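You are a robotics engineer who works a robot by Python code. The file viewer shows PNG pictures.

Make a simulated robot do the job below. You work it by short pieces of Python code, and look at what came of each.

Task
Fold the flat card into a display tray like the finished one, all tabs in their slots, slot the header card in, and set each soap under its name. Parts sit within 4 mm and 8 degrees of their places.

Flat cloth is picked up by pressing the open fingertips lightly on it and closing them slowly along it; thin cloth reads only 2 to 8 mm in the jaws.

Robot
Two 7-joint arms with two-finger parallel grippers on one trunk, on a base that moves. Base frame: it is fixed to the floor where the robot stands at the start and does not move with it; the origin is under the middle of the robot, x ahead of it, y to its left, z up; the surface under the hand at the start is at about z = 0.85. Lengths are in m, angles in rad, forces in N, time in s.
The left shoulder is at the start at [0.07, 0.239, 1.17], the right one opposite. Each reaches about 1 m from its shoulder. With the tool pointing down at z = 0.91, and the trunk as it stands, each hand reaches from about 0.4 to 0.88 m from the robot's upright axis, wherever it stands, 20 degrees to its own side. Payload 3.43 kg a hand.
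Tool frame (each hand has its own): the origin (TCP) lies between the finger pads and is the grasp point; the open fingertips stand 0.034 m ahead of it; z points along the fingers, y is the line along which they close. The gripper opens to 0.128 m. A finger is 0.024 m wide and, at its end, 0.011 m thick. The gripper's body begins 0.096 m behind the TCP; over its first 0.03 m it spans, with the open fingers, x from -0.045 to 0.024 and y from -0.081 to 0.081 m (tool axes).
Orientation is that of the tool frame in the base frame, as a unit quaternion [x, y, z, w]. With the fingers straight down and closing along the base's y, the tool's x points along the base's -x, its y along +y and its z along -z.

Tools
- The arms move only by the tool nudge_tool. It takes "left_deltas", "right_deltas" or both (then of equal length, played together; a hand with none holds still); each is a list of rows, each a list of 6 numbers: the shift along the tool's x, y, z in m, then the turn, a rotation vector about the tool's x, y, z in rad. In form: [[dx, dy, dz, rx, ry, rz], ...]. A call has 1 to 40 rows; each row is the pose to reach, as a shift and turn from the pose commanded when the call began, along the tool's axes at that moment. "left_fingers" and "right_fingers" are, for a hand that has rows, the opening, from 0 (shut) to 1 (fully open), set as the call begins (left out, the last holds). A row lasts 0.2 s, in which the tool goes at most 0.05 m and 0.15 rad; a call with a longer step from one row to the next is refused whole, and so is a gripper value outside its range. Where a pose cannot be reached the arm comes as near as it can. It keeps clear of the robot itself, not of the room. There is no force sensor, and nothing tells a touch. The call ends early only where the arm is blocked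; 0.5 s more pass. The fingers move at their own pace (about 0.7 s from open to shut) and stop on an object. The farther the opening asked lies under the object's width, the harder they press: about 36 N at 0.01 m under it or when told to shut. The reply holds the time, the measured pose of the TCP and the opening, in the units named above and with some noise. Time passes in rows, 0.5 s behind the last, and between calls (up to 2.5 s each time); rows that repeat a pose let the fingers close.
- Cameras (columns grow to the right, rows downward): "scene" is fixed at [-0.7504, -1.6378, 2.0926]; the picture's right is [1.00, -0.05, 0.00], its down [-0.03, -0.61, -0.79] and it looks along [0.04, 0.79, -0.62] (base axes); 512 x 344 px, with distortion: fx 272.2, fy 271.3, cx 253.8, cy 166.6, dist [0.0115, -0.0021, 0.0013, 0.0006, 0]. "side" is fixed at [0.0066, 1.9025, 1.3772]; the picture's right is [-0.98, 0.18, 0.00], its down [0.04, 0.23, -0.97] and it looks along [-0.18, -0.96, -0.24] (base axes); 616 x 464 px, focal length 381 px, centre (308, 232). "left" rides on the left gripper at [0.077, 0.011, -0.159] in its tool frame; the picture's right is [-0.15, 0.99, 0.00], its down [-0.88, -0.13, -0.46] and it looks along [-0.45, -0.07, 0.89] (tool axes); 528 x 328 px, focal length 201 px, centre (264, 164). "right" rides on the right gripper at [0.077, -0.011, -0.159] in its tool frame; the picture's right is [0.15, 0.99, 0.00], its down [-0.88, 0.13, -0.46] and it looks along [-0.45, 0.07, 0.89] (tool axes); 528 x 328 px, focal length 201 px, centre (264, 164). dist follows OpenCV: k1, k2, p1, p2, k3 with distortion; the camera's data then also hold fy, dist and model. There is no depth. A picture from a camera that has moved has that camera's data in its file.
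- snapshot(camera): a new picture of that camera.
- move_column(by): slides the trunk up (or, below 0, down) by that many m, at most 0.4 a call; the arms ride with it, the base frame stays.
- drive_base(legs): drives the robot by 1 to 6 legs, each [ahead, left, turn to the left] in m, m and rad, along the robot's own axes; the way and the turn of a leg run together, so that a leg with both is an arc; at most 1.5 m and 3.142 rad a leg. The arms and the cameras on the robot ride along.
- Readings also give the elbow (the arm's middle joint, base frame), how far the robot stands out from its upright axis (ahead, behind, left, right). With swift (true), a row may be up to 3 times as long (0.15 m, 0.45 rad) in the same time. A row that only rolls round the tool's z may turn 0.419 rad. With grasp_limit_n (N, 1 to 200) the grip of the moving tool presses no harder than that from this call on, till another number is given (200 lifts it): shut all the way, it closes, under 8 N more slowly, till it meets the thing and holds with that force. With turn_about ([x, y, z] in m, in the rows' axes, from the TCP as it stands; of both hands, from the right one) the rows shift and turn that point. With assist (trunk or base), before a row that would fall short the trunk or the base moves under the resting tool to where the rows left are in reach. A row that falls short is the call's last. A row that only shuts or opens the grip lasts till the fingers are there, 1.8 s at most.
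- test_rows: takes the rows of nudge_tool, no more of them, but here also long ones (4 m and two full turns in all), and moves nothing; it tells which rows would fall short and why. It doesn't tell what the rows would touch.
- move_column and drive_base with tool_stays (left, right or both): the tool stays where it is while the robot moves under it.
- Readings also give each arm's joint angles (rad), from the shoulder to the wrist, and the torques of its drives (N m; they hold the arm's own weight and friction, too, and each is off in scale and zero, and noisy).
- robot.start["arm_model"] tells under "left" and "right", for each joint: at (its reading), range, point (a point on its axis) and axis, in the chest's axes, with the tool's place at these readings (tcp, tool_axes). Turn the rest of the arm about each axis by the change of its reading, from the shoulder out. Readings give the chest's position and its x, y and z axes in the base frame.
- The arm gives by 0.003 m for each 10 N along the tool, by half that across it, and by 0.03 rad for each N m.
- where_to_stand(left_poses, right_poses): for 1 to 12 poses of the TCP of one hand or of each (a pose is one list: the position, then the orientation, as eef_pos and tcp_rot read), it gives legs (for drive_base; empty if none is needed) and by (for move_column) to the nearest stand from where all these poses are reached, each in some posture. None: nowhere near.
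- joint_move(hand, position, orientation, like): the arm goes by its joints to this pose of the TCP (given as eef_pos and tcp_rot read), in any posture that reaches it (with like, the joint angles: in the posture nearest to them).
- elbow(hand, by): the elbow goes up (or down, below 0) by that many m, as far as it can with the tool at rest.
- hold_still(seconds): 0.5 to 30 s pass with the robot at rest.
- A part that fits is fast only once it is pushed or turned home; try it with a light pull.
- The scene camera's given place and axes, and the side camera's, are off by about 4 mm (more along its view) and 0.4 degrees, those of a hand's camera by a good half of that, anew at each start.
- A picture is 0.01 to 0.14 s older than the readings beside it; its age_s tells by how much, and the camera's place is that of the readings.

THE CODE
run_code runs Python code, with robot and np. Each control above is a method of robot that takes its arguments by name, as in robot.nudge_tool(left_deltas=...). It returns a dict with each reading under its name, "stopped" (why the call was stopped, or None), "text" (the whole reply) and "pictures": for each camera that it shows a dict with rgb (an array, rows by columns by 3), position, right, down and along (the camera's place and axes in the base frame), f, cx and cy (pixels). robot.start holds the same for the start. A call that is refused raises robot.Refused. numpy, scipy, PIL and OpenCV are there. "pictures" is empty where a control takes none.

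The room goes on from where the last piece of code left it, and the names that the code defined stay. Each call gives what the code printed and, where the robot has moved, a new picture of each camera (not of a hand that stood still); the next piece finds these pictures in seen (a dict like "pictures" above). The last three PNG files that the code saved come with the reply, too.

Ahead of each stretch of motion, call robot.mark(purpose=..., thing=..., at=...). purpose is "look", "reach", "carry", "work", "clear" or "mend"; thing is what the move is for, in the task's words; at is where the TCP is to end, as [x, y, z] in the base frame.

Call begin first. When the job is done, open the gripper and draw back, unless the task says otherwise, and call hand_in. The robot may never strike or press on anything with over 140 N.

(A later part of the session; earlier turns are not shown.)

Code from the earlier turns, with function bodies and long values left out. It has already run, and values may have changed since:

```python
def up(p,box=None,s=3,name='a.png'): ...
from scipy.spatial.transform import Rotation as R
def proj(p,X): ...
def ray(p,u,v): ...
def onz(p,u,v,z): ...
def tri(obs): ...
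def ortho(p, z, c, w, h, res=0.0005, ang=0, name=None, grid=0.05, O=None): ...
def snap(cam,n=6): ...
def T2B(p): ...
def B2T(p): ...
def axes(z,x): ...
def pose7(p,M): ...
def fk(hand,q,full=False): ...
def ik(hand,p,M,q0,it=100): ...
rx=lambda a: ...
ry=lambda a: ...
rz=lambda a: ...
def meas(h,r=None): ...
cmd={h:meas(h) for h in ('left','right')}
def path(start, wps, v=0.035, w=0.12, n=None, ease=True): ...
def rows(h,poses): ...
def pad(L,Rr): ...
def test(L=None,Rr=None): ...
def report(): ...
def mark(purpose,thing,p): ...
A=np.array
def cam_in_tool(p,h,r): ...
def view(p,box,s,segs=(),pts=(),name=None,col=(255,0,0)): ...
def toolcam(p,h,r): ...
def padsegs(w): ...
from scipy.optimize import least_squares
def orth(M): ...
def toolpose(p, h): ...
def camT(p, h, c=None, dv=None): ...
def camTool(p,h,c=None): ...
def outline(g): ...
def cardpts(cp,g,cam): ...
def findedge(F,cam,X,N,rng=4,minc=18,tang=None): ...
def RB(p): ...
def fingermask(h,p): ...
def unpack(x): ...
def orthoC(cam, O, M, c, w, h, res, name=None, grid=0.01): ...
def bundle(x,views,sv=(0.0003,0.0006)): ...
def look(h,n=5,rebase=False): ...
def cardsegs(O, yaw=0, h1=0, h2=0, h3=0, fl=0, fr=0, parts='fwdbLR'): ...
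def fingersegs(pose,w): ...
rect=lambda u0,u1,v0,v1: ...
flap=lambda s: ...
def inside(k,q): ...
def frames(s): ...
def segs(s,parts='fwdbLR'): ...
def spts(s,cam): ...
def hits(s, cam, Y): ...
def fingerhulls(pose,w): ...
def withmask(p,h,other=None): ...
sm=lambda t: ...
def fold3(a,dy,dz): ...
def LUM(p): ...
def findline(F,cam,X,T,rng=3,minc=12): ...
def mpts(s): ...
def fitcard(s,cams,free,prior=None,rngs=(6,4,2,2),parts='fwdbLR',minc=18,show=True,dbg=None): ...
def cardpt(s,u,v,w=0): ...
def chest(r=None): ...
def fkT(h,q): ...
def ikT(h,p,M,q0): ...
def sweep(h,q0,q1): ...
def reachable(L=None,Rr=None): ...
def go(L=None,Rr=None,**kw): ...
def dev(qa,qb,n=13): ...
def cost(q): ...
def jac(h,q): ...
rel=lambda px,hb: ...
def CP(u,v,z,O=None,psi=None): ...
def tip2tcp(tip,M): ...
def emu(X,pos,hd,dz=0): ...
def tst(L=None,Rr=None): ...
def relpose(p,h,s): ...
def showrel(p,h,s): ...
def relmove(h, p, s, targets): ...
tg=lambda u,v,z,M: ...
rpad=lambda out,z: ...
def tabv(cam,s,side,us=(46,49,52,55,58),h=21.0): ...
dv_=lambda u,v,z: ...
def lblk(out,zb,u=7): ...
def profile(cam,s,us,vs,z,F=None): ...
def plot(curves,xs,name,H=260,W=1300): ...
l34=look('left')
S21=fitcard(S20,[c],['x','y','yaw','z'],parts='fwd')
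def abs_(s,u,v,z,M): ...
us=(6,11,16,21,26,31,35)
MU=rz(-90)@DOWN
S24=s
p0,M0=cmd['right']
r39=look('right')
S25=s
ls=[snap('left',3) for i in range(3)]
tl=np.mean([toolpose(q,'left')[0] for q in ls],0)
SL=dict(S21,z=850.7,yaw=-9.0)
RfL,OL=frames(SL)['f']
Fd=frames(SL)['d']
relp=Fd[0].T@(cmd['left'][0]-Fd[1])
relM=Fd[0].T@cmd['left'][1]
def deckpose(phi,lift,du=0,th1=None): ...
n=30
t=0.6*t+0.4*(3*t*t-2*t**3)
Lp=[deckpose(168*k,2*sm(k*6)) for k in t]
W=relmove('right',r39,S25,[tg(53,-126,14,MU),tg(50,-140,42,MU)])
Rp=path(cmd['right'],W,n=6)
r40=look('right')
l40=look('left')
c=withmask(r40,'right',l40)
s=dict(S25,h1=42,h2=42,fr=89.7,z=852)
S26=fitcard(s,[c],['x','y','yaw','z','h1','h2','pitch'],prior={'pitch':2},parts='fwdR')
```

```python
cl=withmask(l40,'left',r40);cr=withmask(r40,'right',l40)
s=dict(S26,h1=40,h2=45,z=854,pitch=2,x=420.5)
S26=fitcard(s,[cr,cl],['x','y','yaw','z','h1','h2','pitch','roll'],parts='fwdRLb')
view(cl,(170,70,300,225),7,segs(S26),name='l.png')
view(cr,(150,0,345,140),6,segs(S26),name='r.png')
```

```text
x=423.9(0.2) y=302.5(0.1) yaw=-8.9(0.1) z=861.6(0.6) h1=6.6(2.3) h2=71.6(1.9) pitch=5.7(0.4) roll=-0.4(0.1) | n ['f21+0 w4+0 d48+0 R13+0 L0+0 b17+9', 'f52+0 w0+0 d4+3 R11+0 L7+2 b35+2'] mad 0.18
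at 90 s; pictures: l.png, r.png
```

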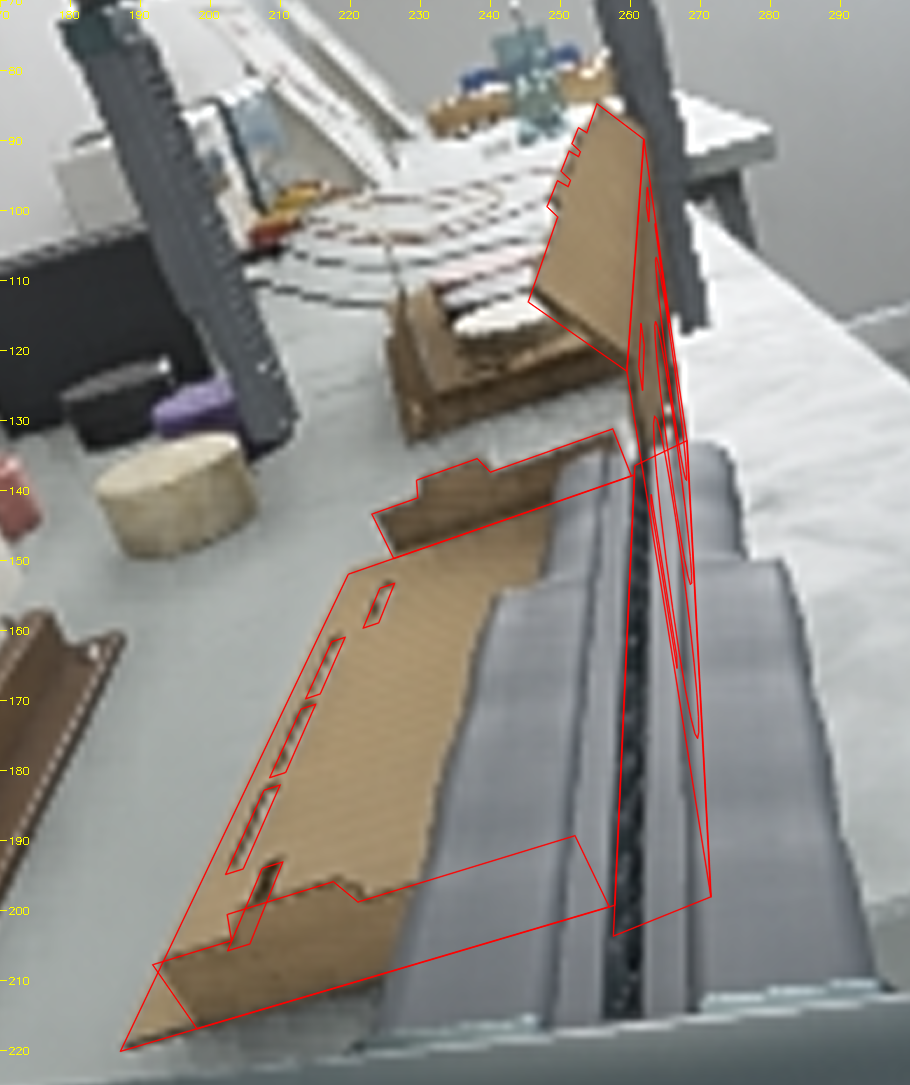

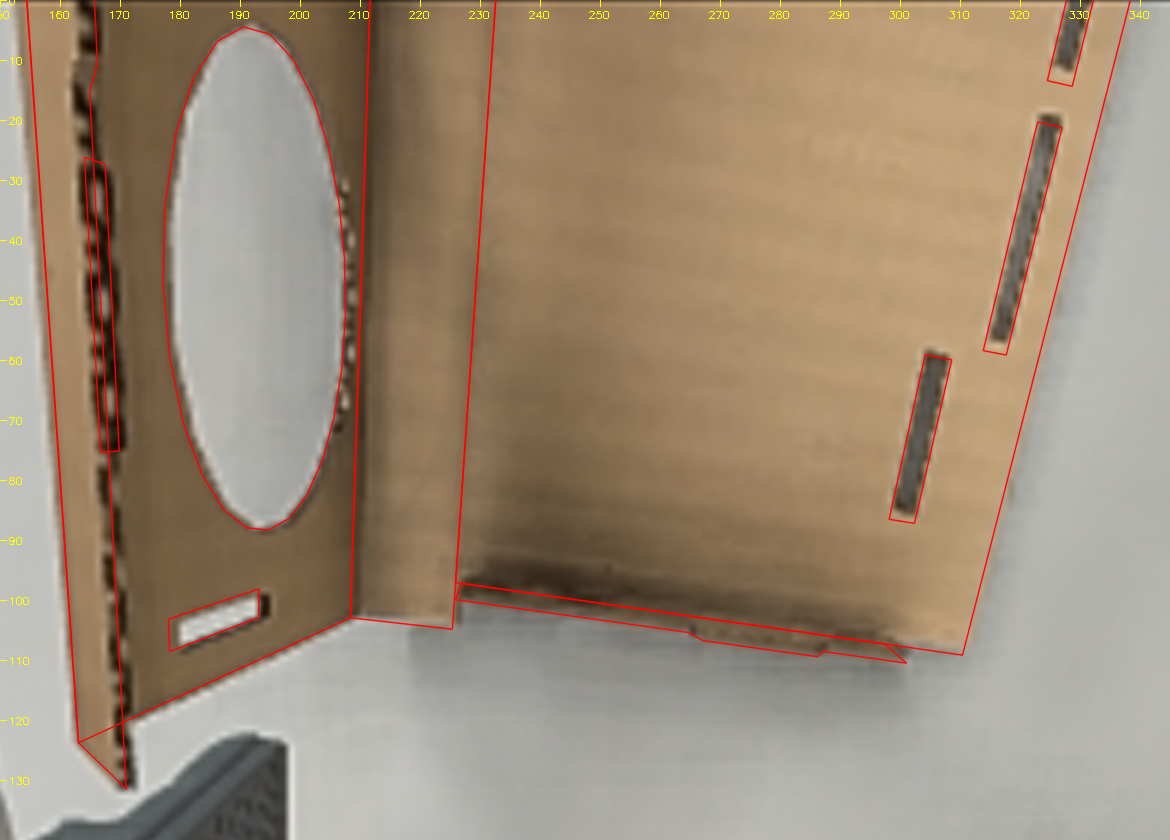

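```python
F=frames(S26);print('H1',RfL.T@(F['f'][1]-OL)*1e3,'H2',RfL.T@(F['d'][1]-OL)*1e3)
print('left in deck frame',F['d'][0].T@(toolpose(l40,'left')[0]-F['d'][1])*1e3, 'planned',relp*1e3)
print('planned H2',RfL.T@(cmd['left'][0]-cmd['left'][1]@relM.T@relp-OL)*1e3)
w=[abs_(SL,52,-137,43,MU),abs_(SL,52,-128,44,MU),abs_(SL,52,-112,44,MU)]
P=w+path(w[-1],[abs_(SL,50,40,42,MU),abs_(SL,48,62,28,MU),abs_(SL,48,62,12,MU)],v=0.035,ease=True)
print(len(P),tst(None,P))
```

```text
H1 [ 4.0347  1.072  10.9207] H2 [-13.3524   1.0692  14.7323]
left in deck frame [-62.6416 141.1253  -0.0901] planned [-61.4019 141.9328   0.    ]
planned H2 [-13.228   -0.      13.9105]
10 ok
at 90 s; pictures: scene, side
```

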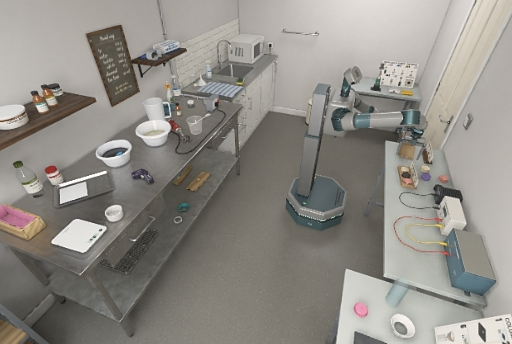

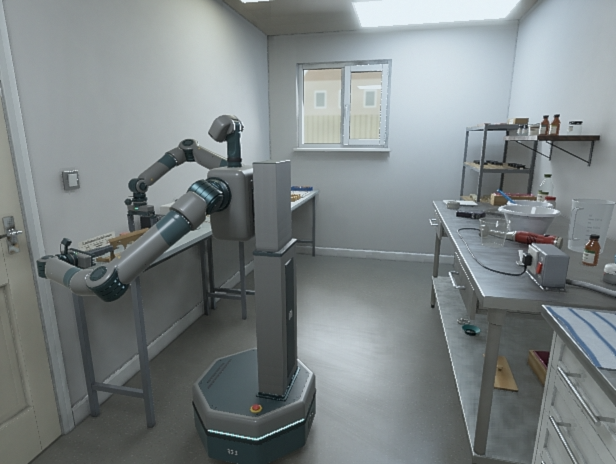

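```python
def deckH2(phi,u,z):
    Rd=RfL@ry(phi);return (OL+RfL@A([u,0,z])*1e-3+Rd@relp,Rd@relM)
print(deckH2(84,-13.228,13.9105)[0],cmd['left'][0])
Rp=P+[abs_(SL,48,62,z,MU) for z in (8,5.5,3,0.5,-2,-4)]
Lp2=[cmd['left']]*len(P)+[deckH2(84+12*k,-13.2+7.2*k,13.9+1.6*k) for k in (0.05,0.25,0.5,0.75,0.95,1)]
mark('work','front wall of the card',Rp[-1][0])
go(Lp2,Rp,rf=0.05)
r41=look('right');l41=look('left');cr=withmask(r41,'right',l41);cl=withmask(l41,'left',r41)
s=dict(S26,h1=52,h2=44,z=851,pitch=0,x=424)
S27=fitcard(s,[cr,cl],['x','y','yaw','z','h1','h2','pitch','roll'],parts='fwdRLb')
view(cr,(0,0,528,328),2.5,segs(S27),name='r.png')
view(cl,(170,70,300,225),7,segs(S27),name='l.png')
```

```text
[0.4226 0.4453 0.9257] [0.4226 0.4453 0.9257]
["left joints allow a turn about the tool's z of: [5.061, -1.396]", "right joints allow a turn about the tool's z of: [3.491, -2.793]"]
left p [0.4426 0.4425 0.9259] err mm [ 0.1  0.3 -1.4] rot err deg [ 0.4  -0.21 -0.11] w 0.001
    q [0.675, 0.785, -0.689, 1.389, 2.525, -1.396, 1.705] tq [29.26, 8.4, 9.83, 9.33, 1.9, 0.46, -0.51] elbow [0.1455 0.756  0.9421]
right p [0.4777 0.356  0.8863] err mm [0.8 0.3 5.6] rot err deg [ 0.18 -0.14  0.06] w 0.0072
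    q [1.81, -0.134, -2.108, 1.25, -1.131, 1.127, -0.204] tq [22.07, 3.02, 3.42, -1.65, -0.03, -0.39, -0.18] elbow [0.3358 0.0738 1.2543]
right true [0.4778 0.3569 0.8867] err [0.9  1.15 5.99] [ 0.08 -0.1  -0.03]
left true [0.4429 0.4422 0.9259] err [ 0.51  0.05 -1.41] [ 0.45 -0.22 -0.2 ]
x=424.9(0.2) y=302.5(0.2) yaw=-8.8(0.1) z=852.3(0.3) h1=46.3(1.4) h2=50.0(1.2) pitch=-0.1(0.4) roll=0.4(0.2) | n ['f35+0 w10+0 d21+1 R0+0 L18+5 b15+1', 'f30+0 w0+0 d18+10 R1+0 L7+2 b59+0'] mad 0.33
at 94 s; pictures: scene, right, left, side, r.png, l.png
```

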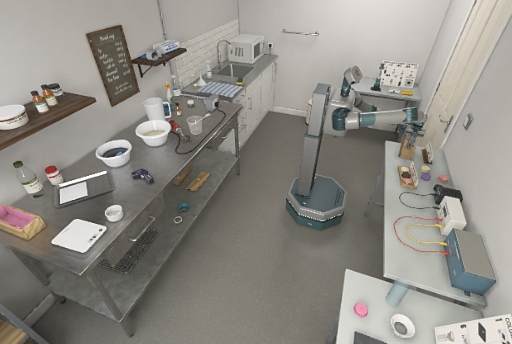

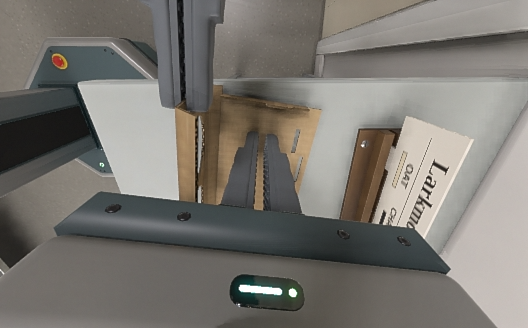

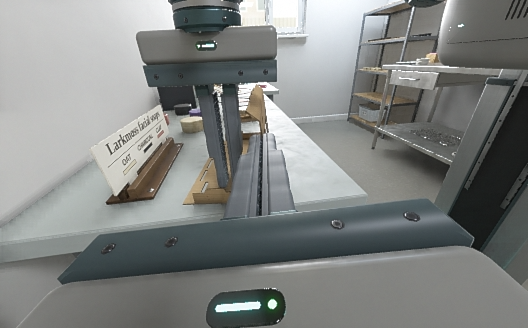

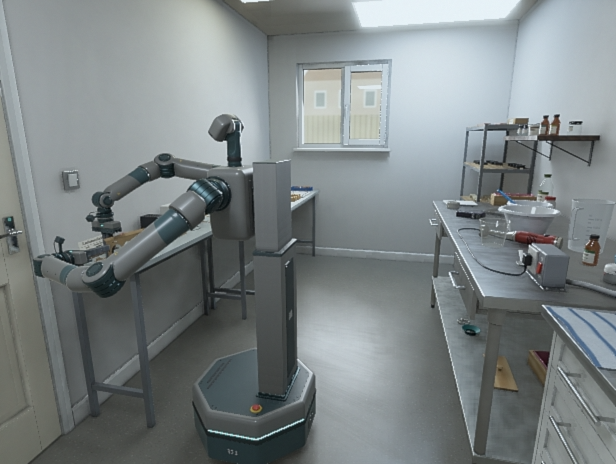

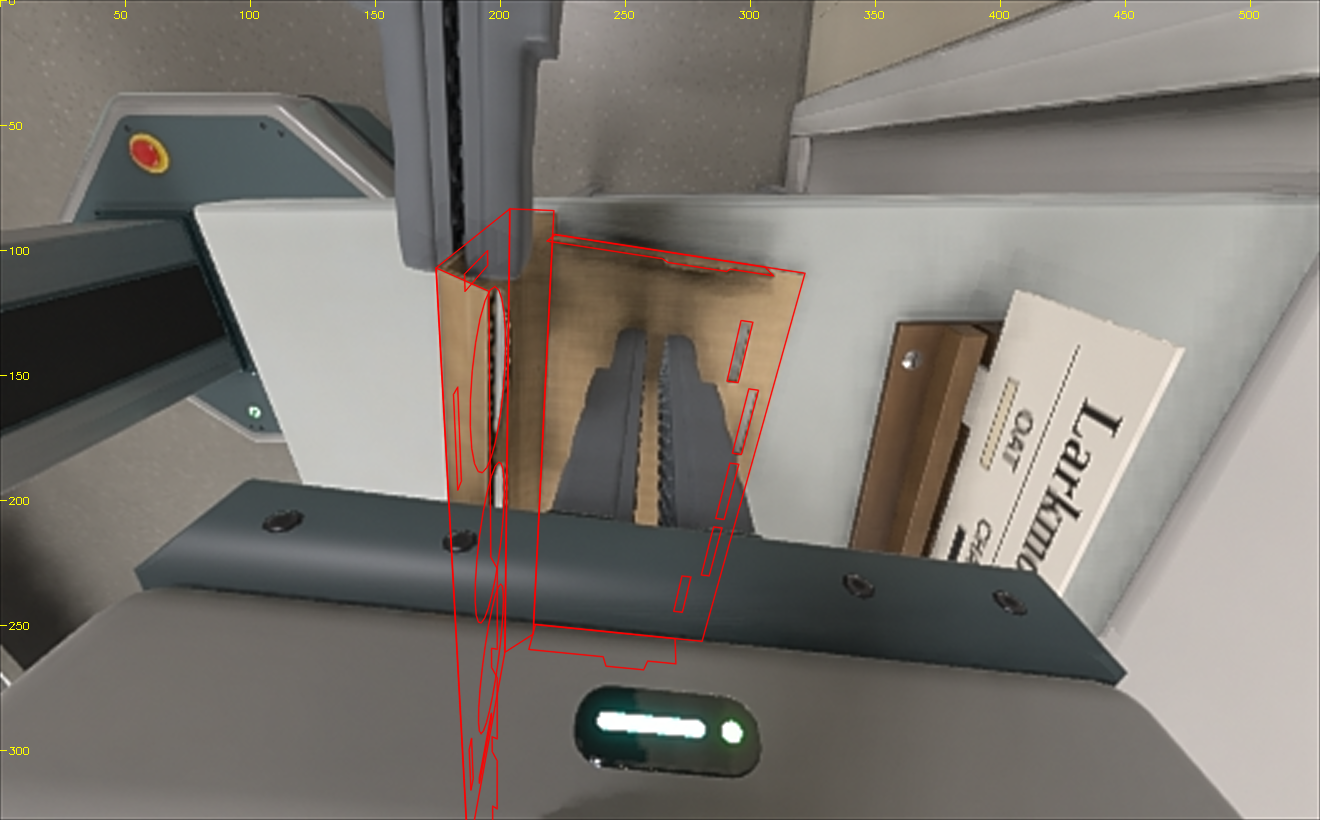

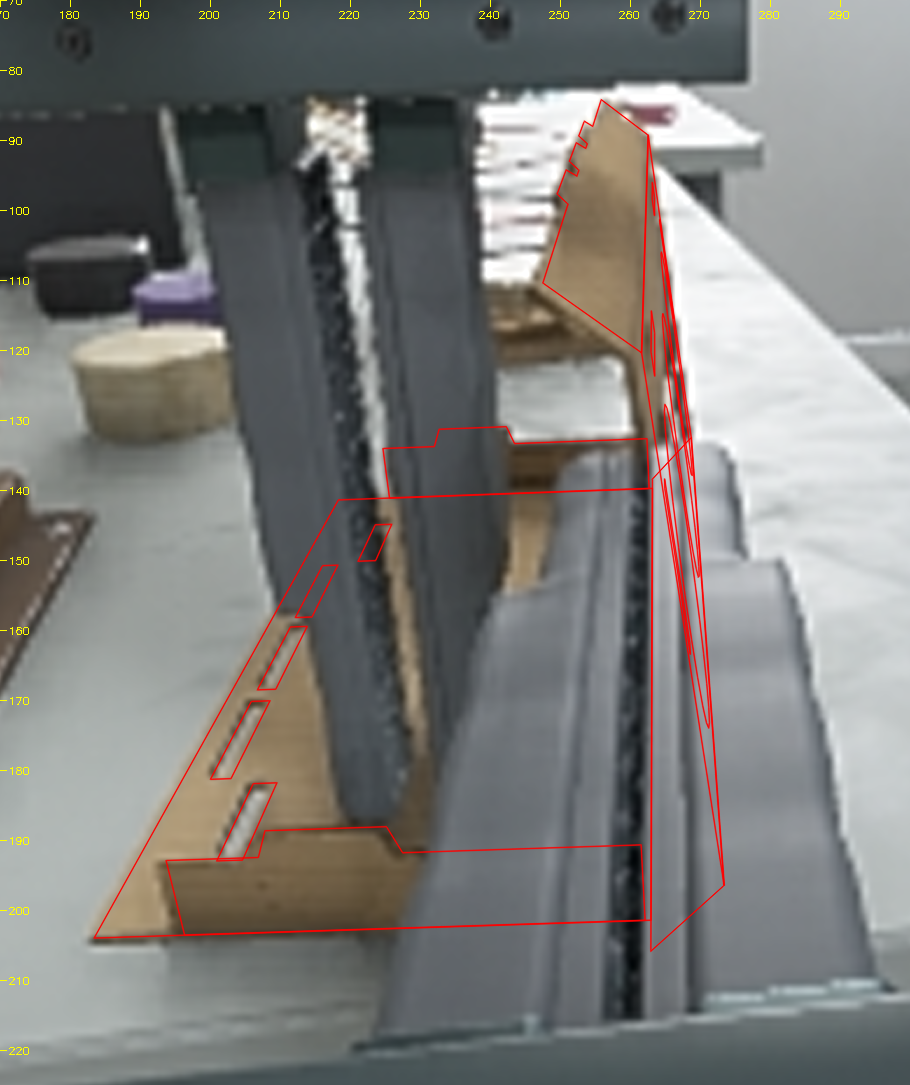

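```python
Lp3=[deckH2(96-1.5*k,-6+9.5*k,15.5+2.0*np.sin(k*np.pi/2)) for k in (0.2,0.5,0.8,1)]
mark('work','front wall of the card',Lp3[-1][0])
go(Lp3,None)
r42=look('right');l42=look('left');cr=withmask(r42,'right',l42);cl=withmask(l42,'left',r42)
s=dict(S27,h1=70,h2=25)
S28=fitcard(s,[cr],['x','y','yaw','z','h1','h2'],parts='fwdRLb')
_=fitcard(s,[cl],['x','y','yaw','z','h1','h2'],parts='fwdRLb')
view(cr,(140,60,340,220),6,segs(S28),name='r.png')
```

```text
["left joints allow a turn about the tool's z of: [5.061, -1.571]"]
left p [0.448  0.4398 0.9294] err mm [-2.2 -1.1 -0. ] rot err deg [ 0.65  0.64 -0.29] w 0.0014
    q [0.691, 0.775, -0.689, 1.375, 2.519, -1.401, 1.703] tq [30.96, 7.16, 11.17, 9.69, 1.94, 1.26, -0.94] elbow [0.156  0.7546 0.9432]
right p [0.4791 0.3554 0.8867] err mm [ 2.2 -0.3  6. ] rot err deg [-0.05 -0.25 -0.19] w 0.0066
    q [1.812, -0.133, -2.11, 1.248, -1.133, 1.129, -0.204] tq [21.88, 0.47, 4.67, -1.08, 0.71, -0.57, -0.26] elbow [0.3374 0.0734 1.2574]
right true [0.4794 0.3571 0.8868] err [2.52 1.32 6.08] [ 0.09 -0.19 -0.08]
left true [0.4489 0.441  0.9295] err [-1.33  0.09  0.12] [ 0.58  0.65 -0.33]
x=425.7(0.3) y=303.2(0.3) yaw=-9.1(0.1) z=853.4(0.8) h1=63.3(2.3) h2=33.2(2.4) | n ['f33+0 w0+0 d9+6 R0+0 L16+1 b9+8'] mad 0.23
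x=425.6(0.3) y=307.7(0.8) yaw=-7.9(0.1) z=858.0(0.5) h1=66.6(2.3) h2=28.6(2.6) | n ['f29+0 w0+0 d0+14 R0+0 L4+3 b40+0'] mad 0.21
at 95 s; pictures: scene, left, side, r.png
```

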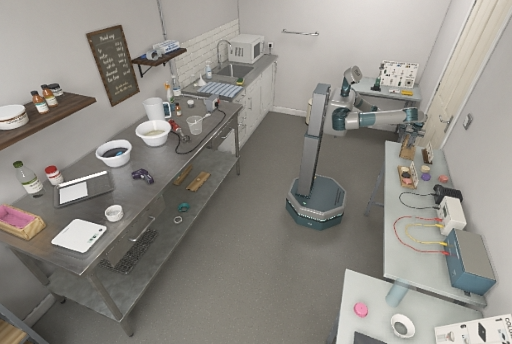

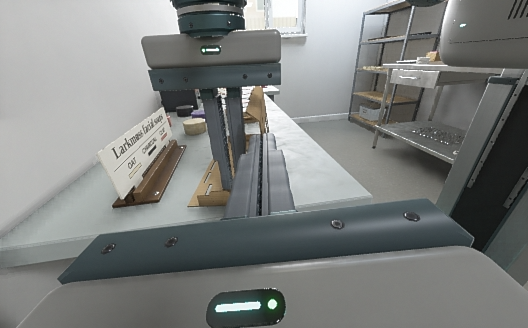

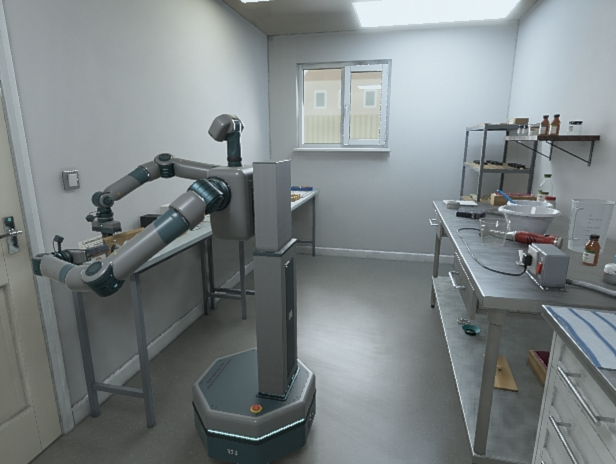

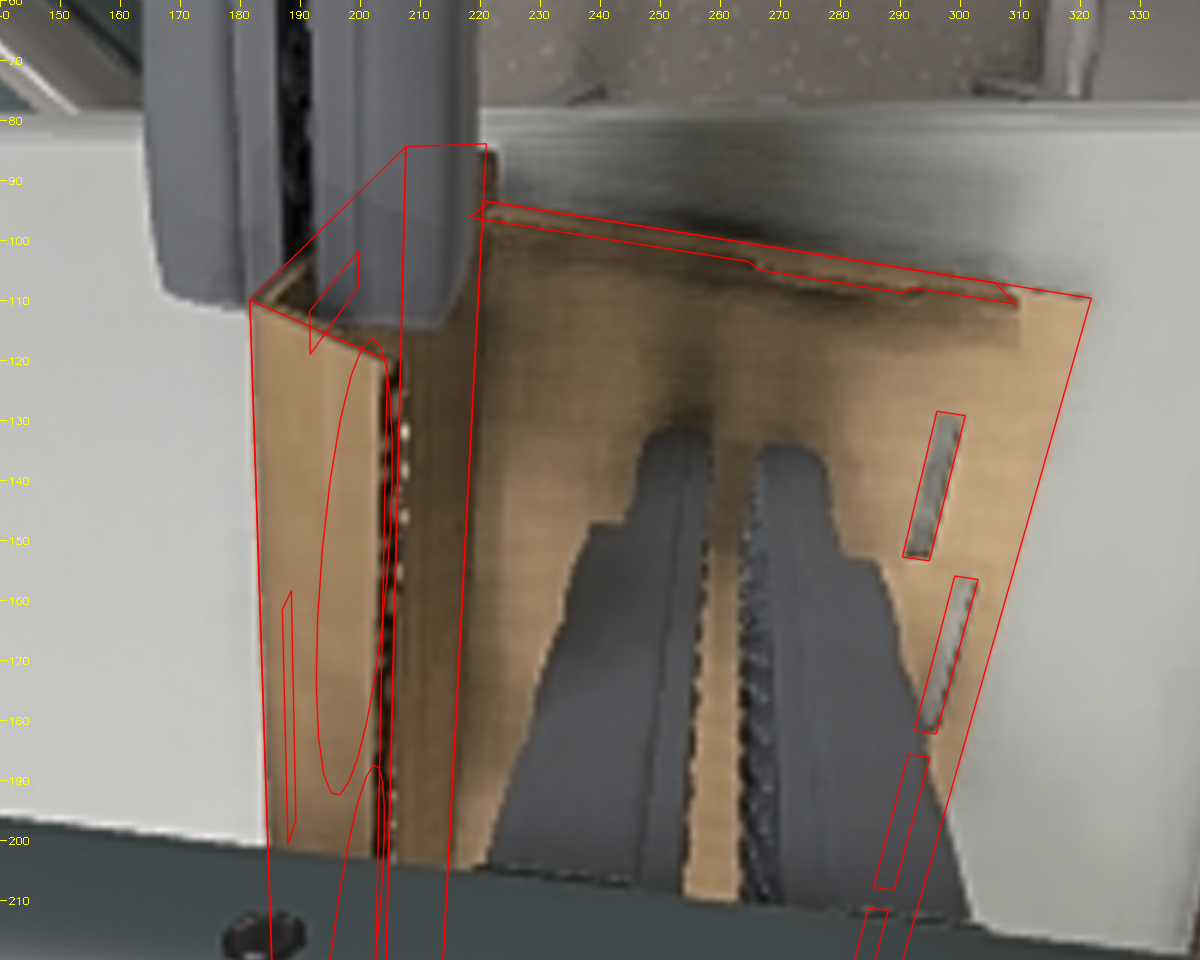

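```python
Rp=path(cmd['right'],[abs_(SL,52,62,15,MU),abs_(SL,62,45,100,MU),abs_(SL,60,0,138,MU)],v=0.036)
print(len(Rp))
nR=len(Rp)
L0=[deckH2(94.5,3.5-5.5*k,17.5-1.5*k) for k in sm(np.arange(1,nR)/(nR-1))]
n=11;t=np.arange(1,n+1)/n;t=0.6*t+0.4*(3*t*t-2*t**3)
def H2path(phi,u1=10.0,lift=2.0):
    th=np.radians(phi/2);return deckH2(phi,u1-17.8*np.cos(th),17.8*np.sin(th)+lift)
Lp4=L0+[H2path(94.5+(150-94.5)*k,lift=2.8-1.3*k) for k in t]
print(tst(*pad(Lp4,Rp)))
mark('work','deck of the card',Lp4[-1][0])
go(Lp4,Rp)
r43=look('right');l43=look('left');cr=withmask(r43,'right',l43);cl=withmask(l43,'left',r43)
s=dict(S28,h1=75,h2=74,x=430,y=300.5,z=852.5,pitch=1,yaw=-9)
S29=fitcard(s,[cr,cl],['x','y','yaw','z','h1','h2','pitch','roll'],parts='fwdRLb')
view(cr,(130,0,400,230),4,segs(S29),name='r.png')
view(cl,(170,70,330,225),6,segs(S29),name='l.png')
```

```text
6
ok
["left joints allow a turn about the tool's z of: [5.76, -0.524]", "right joints allow a turn about the tool's z of: [3.665, -2.793]"]
left p [0.4999 0.4324 0.9018] err mm [ 0.1 -0.7  1.7] rot err deg [-0.1  -0.14 -0.24] w 0.0009
    q [0.845, 0.689, -0.873, 1.103, 2.585, -1.471, 2.524] tq [28.18, 6.39, 5.69, 6.74, 0.58, 0.08, -0.49] elbow [0.2038 0.7223 0.9542]
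right p [0.4772 0.2942 1.022 ] err mm [-1.8  1.6 -0.7] rot err deg [-0.07 -0.09  0.06] w 0.0074
    q [2.032, 0.028, -2.037, 1.384, -1.012, 1.262, -0.269] tq [29.17, 5.21, 7.63, -5.15, -0.06, -0.38, -0.08] elbow [0.3122 0.0063 1.3457]
right true [0.4785 0.2949 1.0217] err [-0.52  2.27 -1.03] [-0.05 -0.02  0.09]
left true [0.501  0.4329 0.9022] err [ 1.14 -0.15  2.09] [-0.02 -0.11 -0.14]
x=434.9(0.1) y=300.6(0.2) yaw=-8.4(0.1) z=858.5(0.3) h1=48.7(1.1) h2=91.7(0.7) pitch=9.2(0.5) roll=1.7(0.1) | n ['f16+0 w45+0 d54+10 R0+0 L2+0 b27+0', 'f40+0 w0+0 d0+11 R0+0 L2+0 b61+0'] mad 0.2
at 98 s; pictures: scene, right, left, side, r.png, l.png
```

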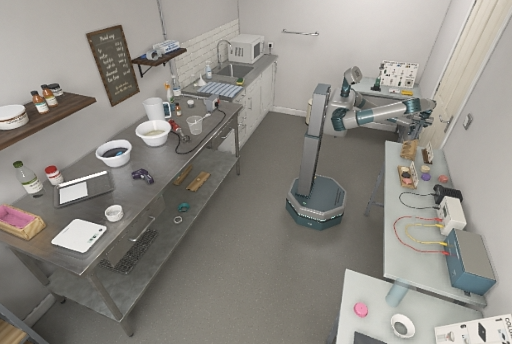

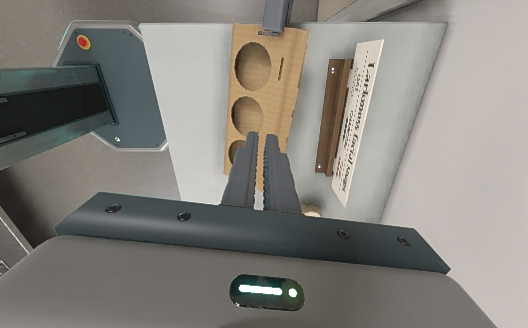

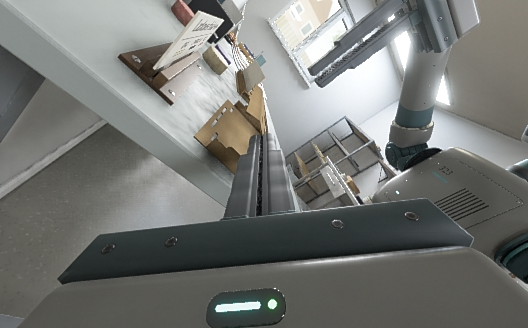

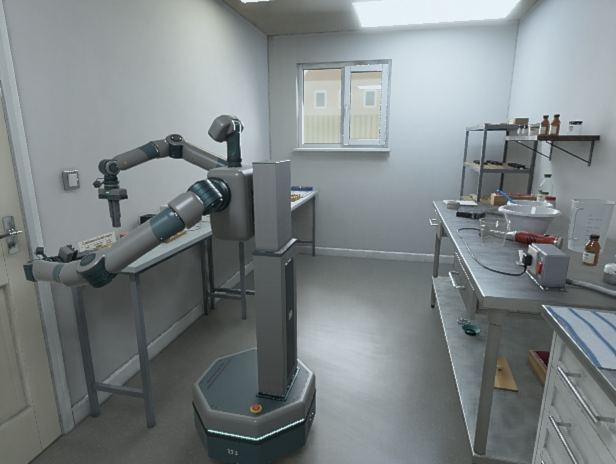

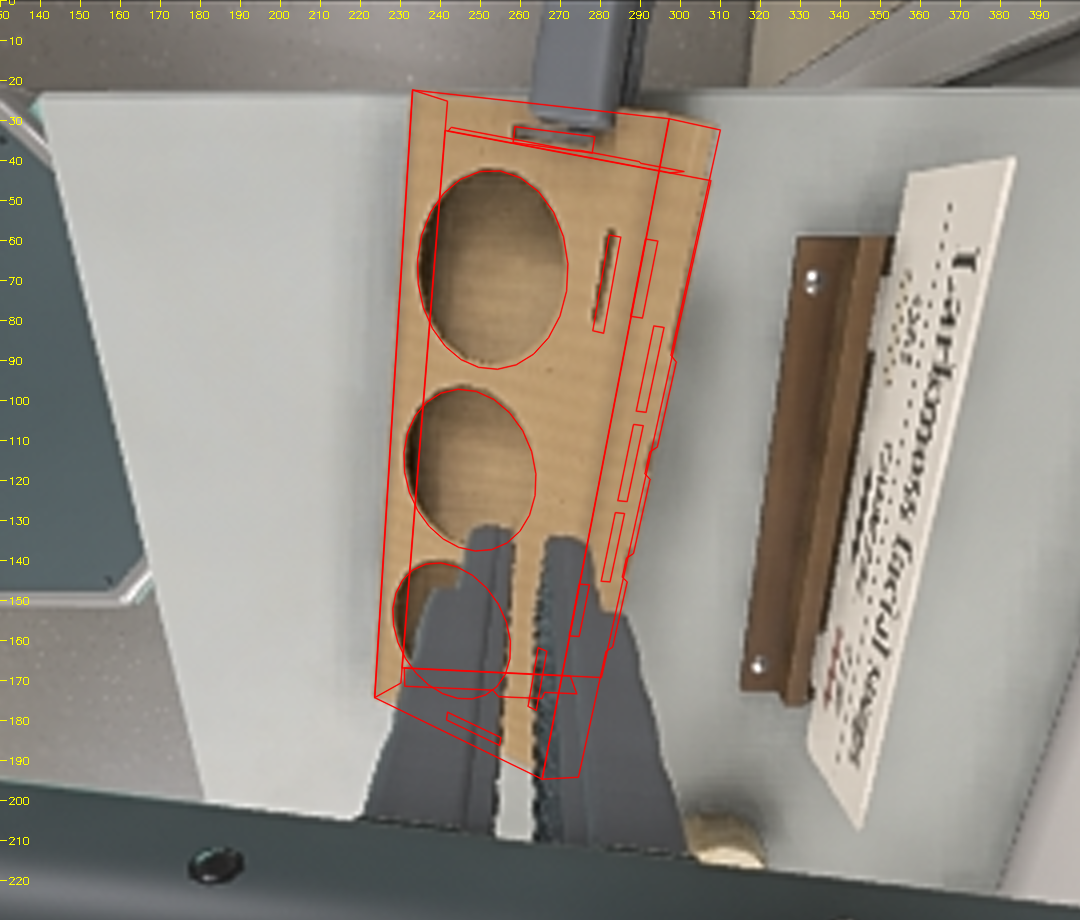

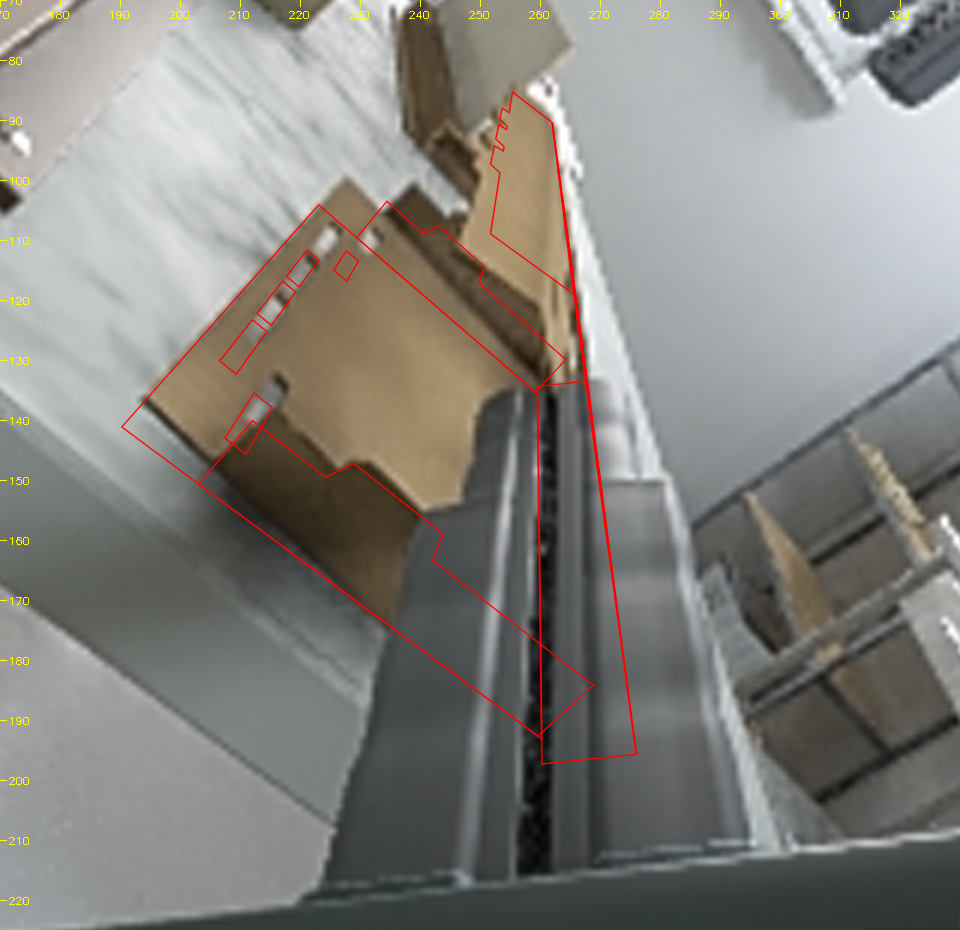

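```python
def S_from_deck(Rd,td,h1,h2,base):
    Rf_=Rd@ry(h1+h2).T;O_=td-Rf_@ry(h1)@A([-0.0178,0,0]);e=R.from_matrix(Rf_).as_euler('ZYX',degrees=True)
    return dict(base,x=O_[0]*1e3,y=O_[1]*1e3,z=O_[2]*1e3,yaw=e[0],pitch=e[1],roll=e[2],h1=h1,h2=h2)
# deck relative to the left hand, from the left picture (back wall outline)
def deck_from_left(pic,d=(0,0,0,0,0,0)):
    t,M=toolpose(pic,'left');Rd=M@relM.T;td=t-Rd@relp
    return Rd@R.from_rotvec(np.radians(d[3:])).as_matrix(),td+Rd@A(d[:3])*1e-3
def PT(s,k,u,v,z=0): Rm,t=frames(s)[k];return t+Rm@A([u,v,z])*1e-3
pts=[('f',95.5,104.8,194,136.5),('f',95.5,-104.8,228,99.8),('R',79.9,-15.7,239.3,100.7),('f',78,69.8,214.2,136.0),('f',78,-69.8,231.7,110),('b',-15.7,113,246.5,111.3),('b',0,113,260,121.5),('b',0,-113,262.2,90)]
def res(x):
    s=S_from_deck(*deck_from_left(l43,x[2:]),x[0],x[1],S29)
    return np.r_[np.concatenate([proj(cl,PT(s,k,u,v))-A([a,b]) for k,u,v,a,b in pts]),x[2:]/0.7,(PT(s,'f',95.5,0)[2]*1e3-852.0)/1.0]
r=least_squares(res,[70,78,0,0,0,0,0,0]);print(np.round(r.x,1),np.round(r.fun,1))
s=S_from_deck(*deck_from_left(l43,r.x[2:]),r.x[0],r.x[1],S29);print({k:round(v,1) for k,v in s.items()})
S29=fitcard(s,[cl],['x','y','yaw','z','h1','h2','pitch','roll'],prior=dict(x=1,y=1,z=1,yaw=.5,roll=.5,pitch=1),rngs=(2,2),parts='fwdRLb')
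view(cr,(130,0,400,230),4,segs(S29),name='r.png')
view(cl,(170,70,330,225),6,segs(S29),name='l.png')
```

```text
[58.8 88.8 -0.2 -0.1 -0.1 -0.1 -0.1 -0.1] [-0.2 -0.7 -0.2 -0.  -0.1 -0.   0.1  0.7 -0.2  0.7 -0.3  0.3  0.2  0.1  0.3  0.  -0.2 -0.2 -0.1 -0.1 -0.1 -0.1  0.3]
{'x': np.float64(434.6), 'y': np.float64(299.8), 'z': np.float64(856.0), 'yaw': np.float64(-9.0), 'pitch': np.float64(2.2), 'roll': np.float64(0.0), 'h1': np.float64(58.8), 'h2': np.float64(88.8), 'h3': 45.9, 'fl': 89.2, 'fr': 89.7}
x=435.2(0.4) y=302.8(1.8) yaw=-8.8(0.1) z=856.6(0.6) h1=61.8(2.5) h2=86.3(2.6) pitch=2.0(0.5) roll=0.2(0.2) | n ['f48+0 w0+0 d23+9 R5+0 L3+0 b52+1'] mad 0.2
at 98 s; pictures: r.png, l.png
```

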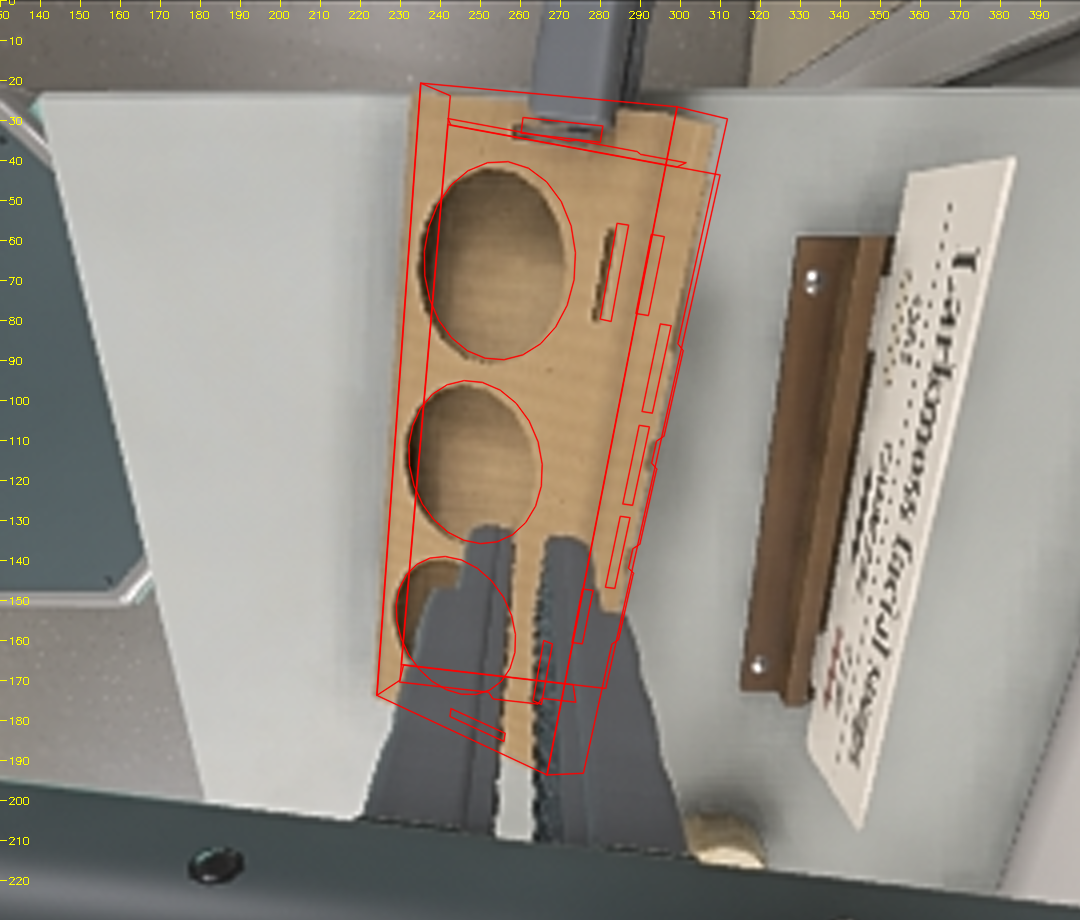

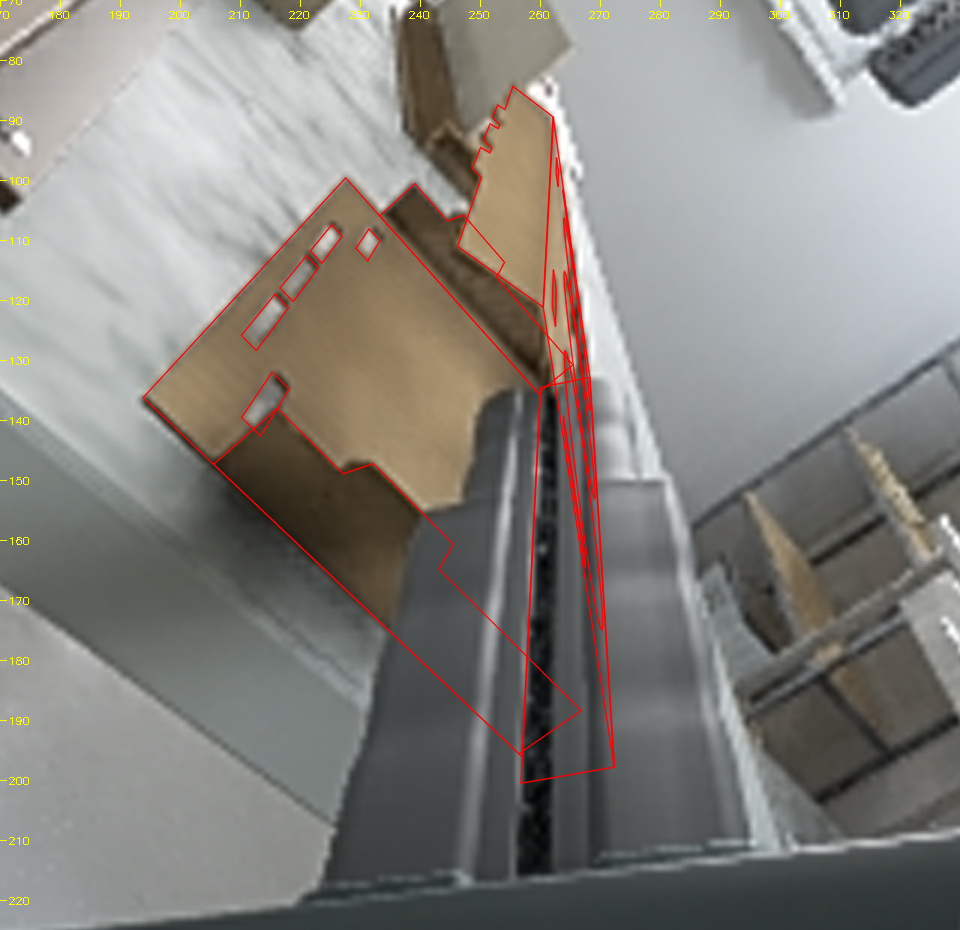

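```python
s=dict(S29,x=S29['x']-2.5,y=S29['y']-3,h1=60,h2=88)
S30=fitcard(s,[cr],['x','y','yaw','z'],prior=dict(z=1.0),rngs=(3,2,2),parts='wdb')
view(cr,(200,10,340,200),6,segs(S30),name='r.png')
for s in (S29,S30):
    F=frames(s);print('H1',RfL.T@(F['f'][1]-OL)*1e3,'H2',RfL.T@(F['d'][1]-OL)*1e3)
print('cmd H2',RfL.T@(cmd['left'][0]-cmd['left'][1]@relM.T@relp-OL)*1e3)
print('right tip',RfL.T@(toolpose(r43,'right')[0]-OL)*1e3-A([0,0,34]))
```

```text
x=433.5(0.1) y=300.5(0.1) yaw=-8.4(0.1) z=855.7(0.5) | n ['w45+0 d53+9 b27+0'] mad 0.19
H1 [15.0796  3.1217  5.9298] H2 [ 7.2052  3.0425 21.8931]
H1 [13.7632  0.6449  4.9682] H2 [ 5.3961  0.5032 20.6784]
cmd H2 [ 5.393  -0.     18.6935]
right tip [ 59.1355   2.1606 136.9722]
at 98 s; pictures: r.png
```

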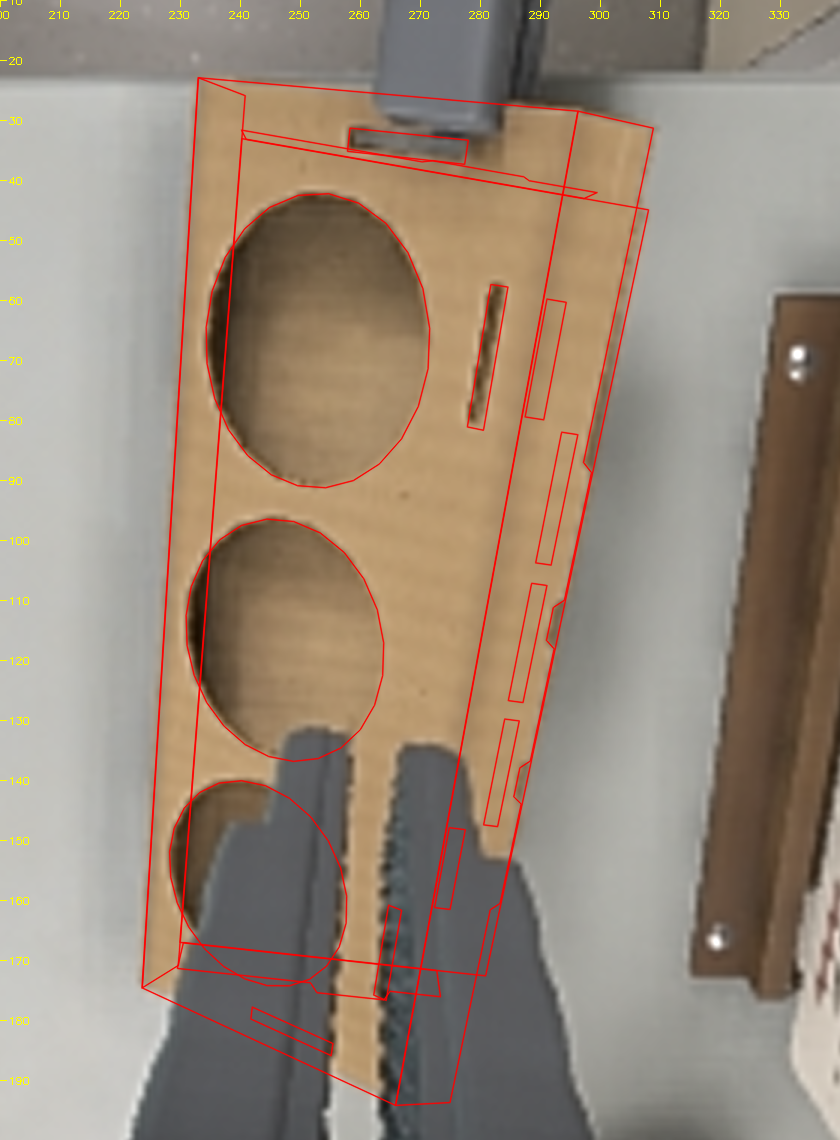

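```python
Rp=path(cmd['right'],[abs_(SL,44,0,75,MU),abs_(SL,43,0,12,MU)],n=6)+[abs_(SL,43,0,z,MU) for z in (5,0,-4.5)]
La=[deckH2(150+8*k,5.4,18.7-3.7*k) for k in sm(np.arange(1,6)/5)];La+=[La[-1]]*(len(Rp)-len(La))
Lb=[deckH2(158+10*k,5.4+11*k,15+2.6*np.sin(k*np.pi/2)) for k in (0.1,0.3,0.55,0.8,0.95,1)]
print(tst(*pad(La+Lb,Rp)))
mark('work','front wall and deck of the card',Lb[-1][0])
go(La+Lb,Rp,rf=0.01)
r44=look('right');l44=look('left');cr=withmask(r44,'right',l44);cl=withmask(l44,'left',r44)
s=S_from_deck(*deck_from_left(l44),88,80,S29)
S31=fitcard(s,[cl],['x','y','yaw','z','h1','h2','pitch','roll'],prior=dict(x=1,y=1,z=1,yaw=.5,roll=.5,pitch=1),rngs=(3,2,2),parts='fwdRLb')
S31r=fitcard(S31,[cr],['x','y','yaw','z'],prior=dict(z=1.0),rngs=(3,2,2),parts='wdb')
view(cr,(170,0,400,230),5,segs(S31r),name='r.png')
view(cl,(170,70,330,225),6,segs(S31),name='l.png')
```

```text
ok
["left joints allow a turn about the tool's z of: [5.934, -0.349]", "right joints allow a turn about the tool's z of: [3.491, -2.793]"]
left p [0.517  0.4307 0.8809] err mm [-0.6  0.4 -0.2] rot err deg [ 0.29 -0.52 -0.35] w 0.0009
    q [0.895, 0.63, -0.944, 0.948, 2.601, -1.529, 2.759] tq [32.36, 4.07, 7.08, 6.77, 1.29, 0.55, -0.37] elbow [0.223  0.6992 0.9573]
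right p [0.4626 0.2942 0.886 ] err mm [ 0.4 -1.2  5.8] rot err deg [-0.05 -0.25 -0.19] w 0.0001
    q [1.866, -0.003, -2.154, 1.459, -1.168, 1.054, -0.152] tq [22.78, 2.55, 3.97, -1.8, 0.2, -0.15, -0.24] elbow [0.3378 0.0156 1.2793]
right true [0.4632 0.2956 0.8863] err [0.92 0.25 6.1 ] [ 0.   -0.32 -0.17]
left true [0.5183 0.4305 0.8822] err [0.76 0.25 1.17] [ 0.16 -0.5  -0.34]
x=437.7(0.4) y=300.2(1.0) yaw=-9.0(0.1) z=851.5(0.6) h1=87.2(1.1) h2=80.6(1.1) pitch=-0.6(0.4) roll=-0.3(0.1) | n ['f43+1 w0+0 d12+8 R0+0 L0+0 b33+3'] mad 0.13
x=434.2(0.1) y=299.9(0.1) yaw=-8.8(0.1) z=851.7(0.2) | n ['w32+0 d33+0 b32+0'] mad 0.17
at 102 s; pictures: scene, right, left, side, r.png, l.png
```

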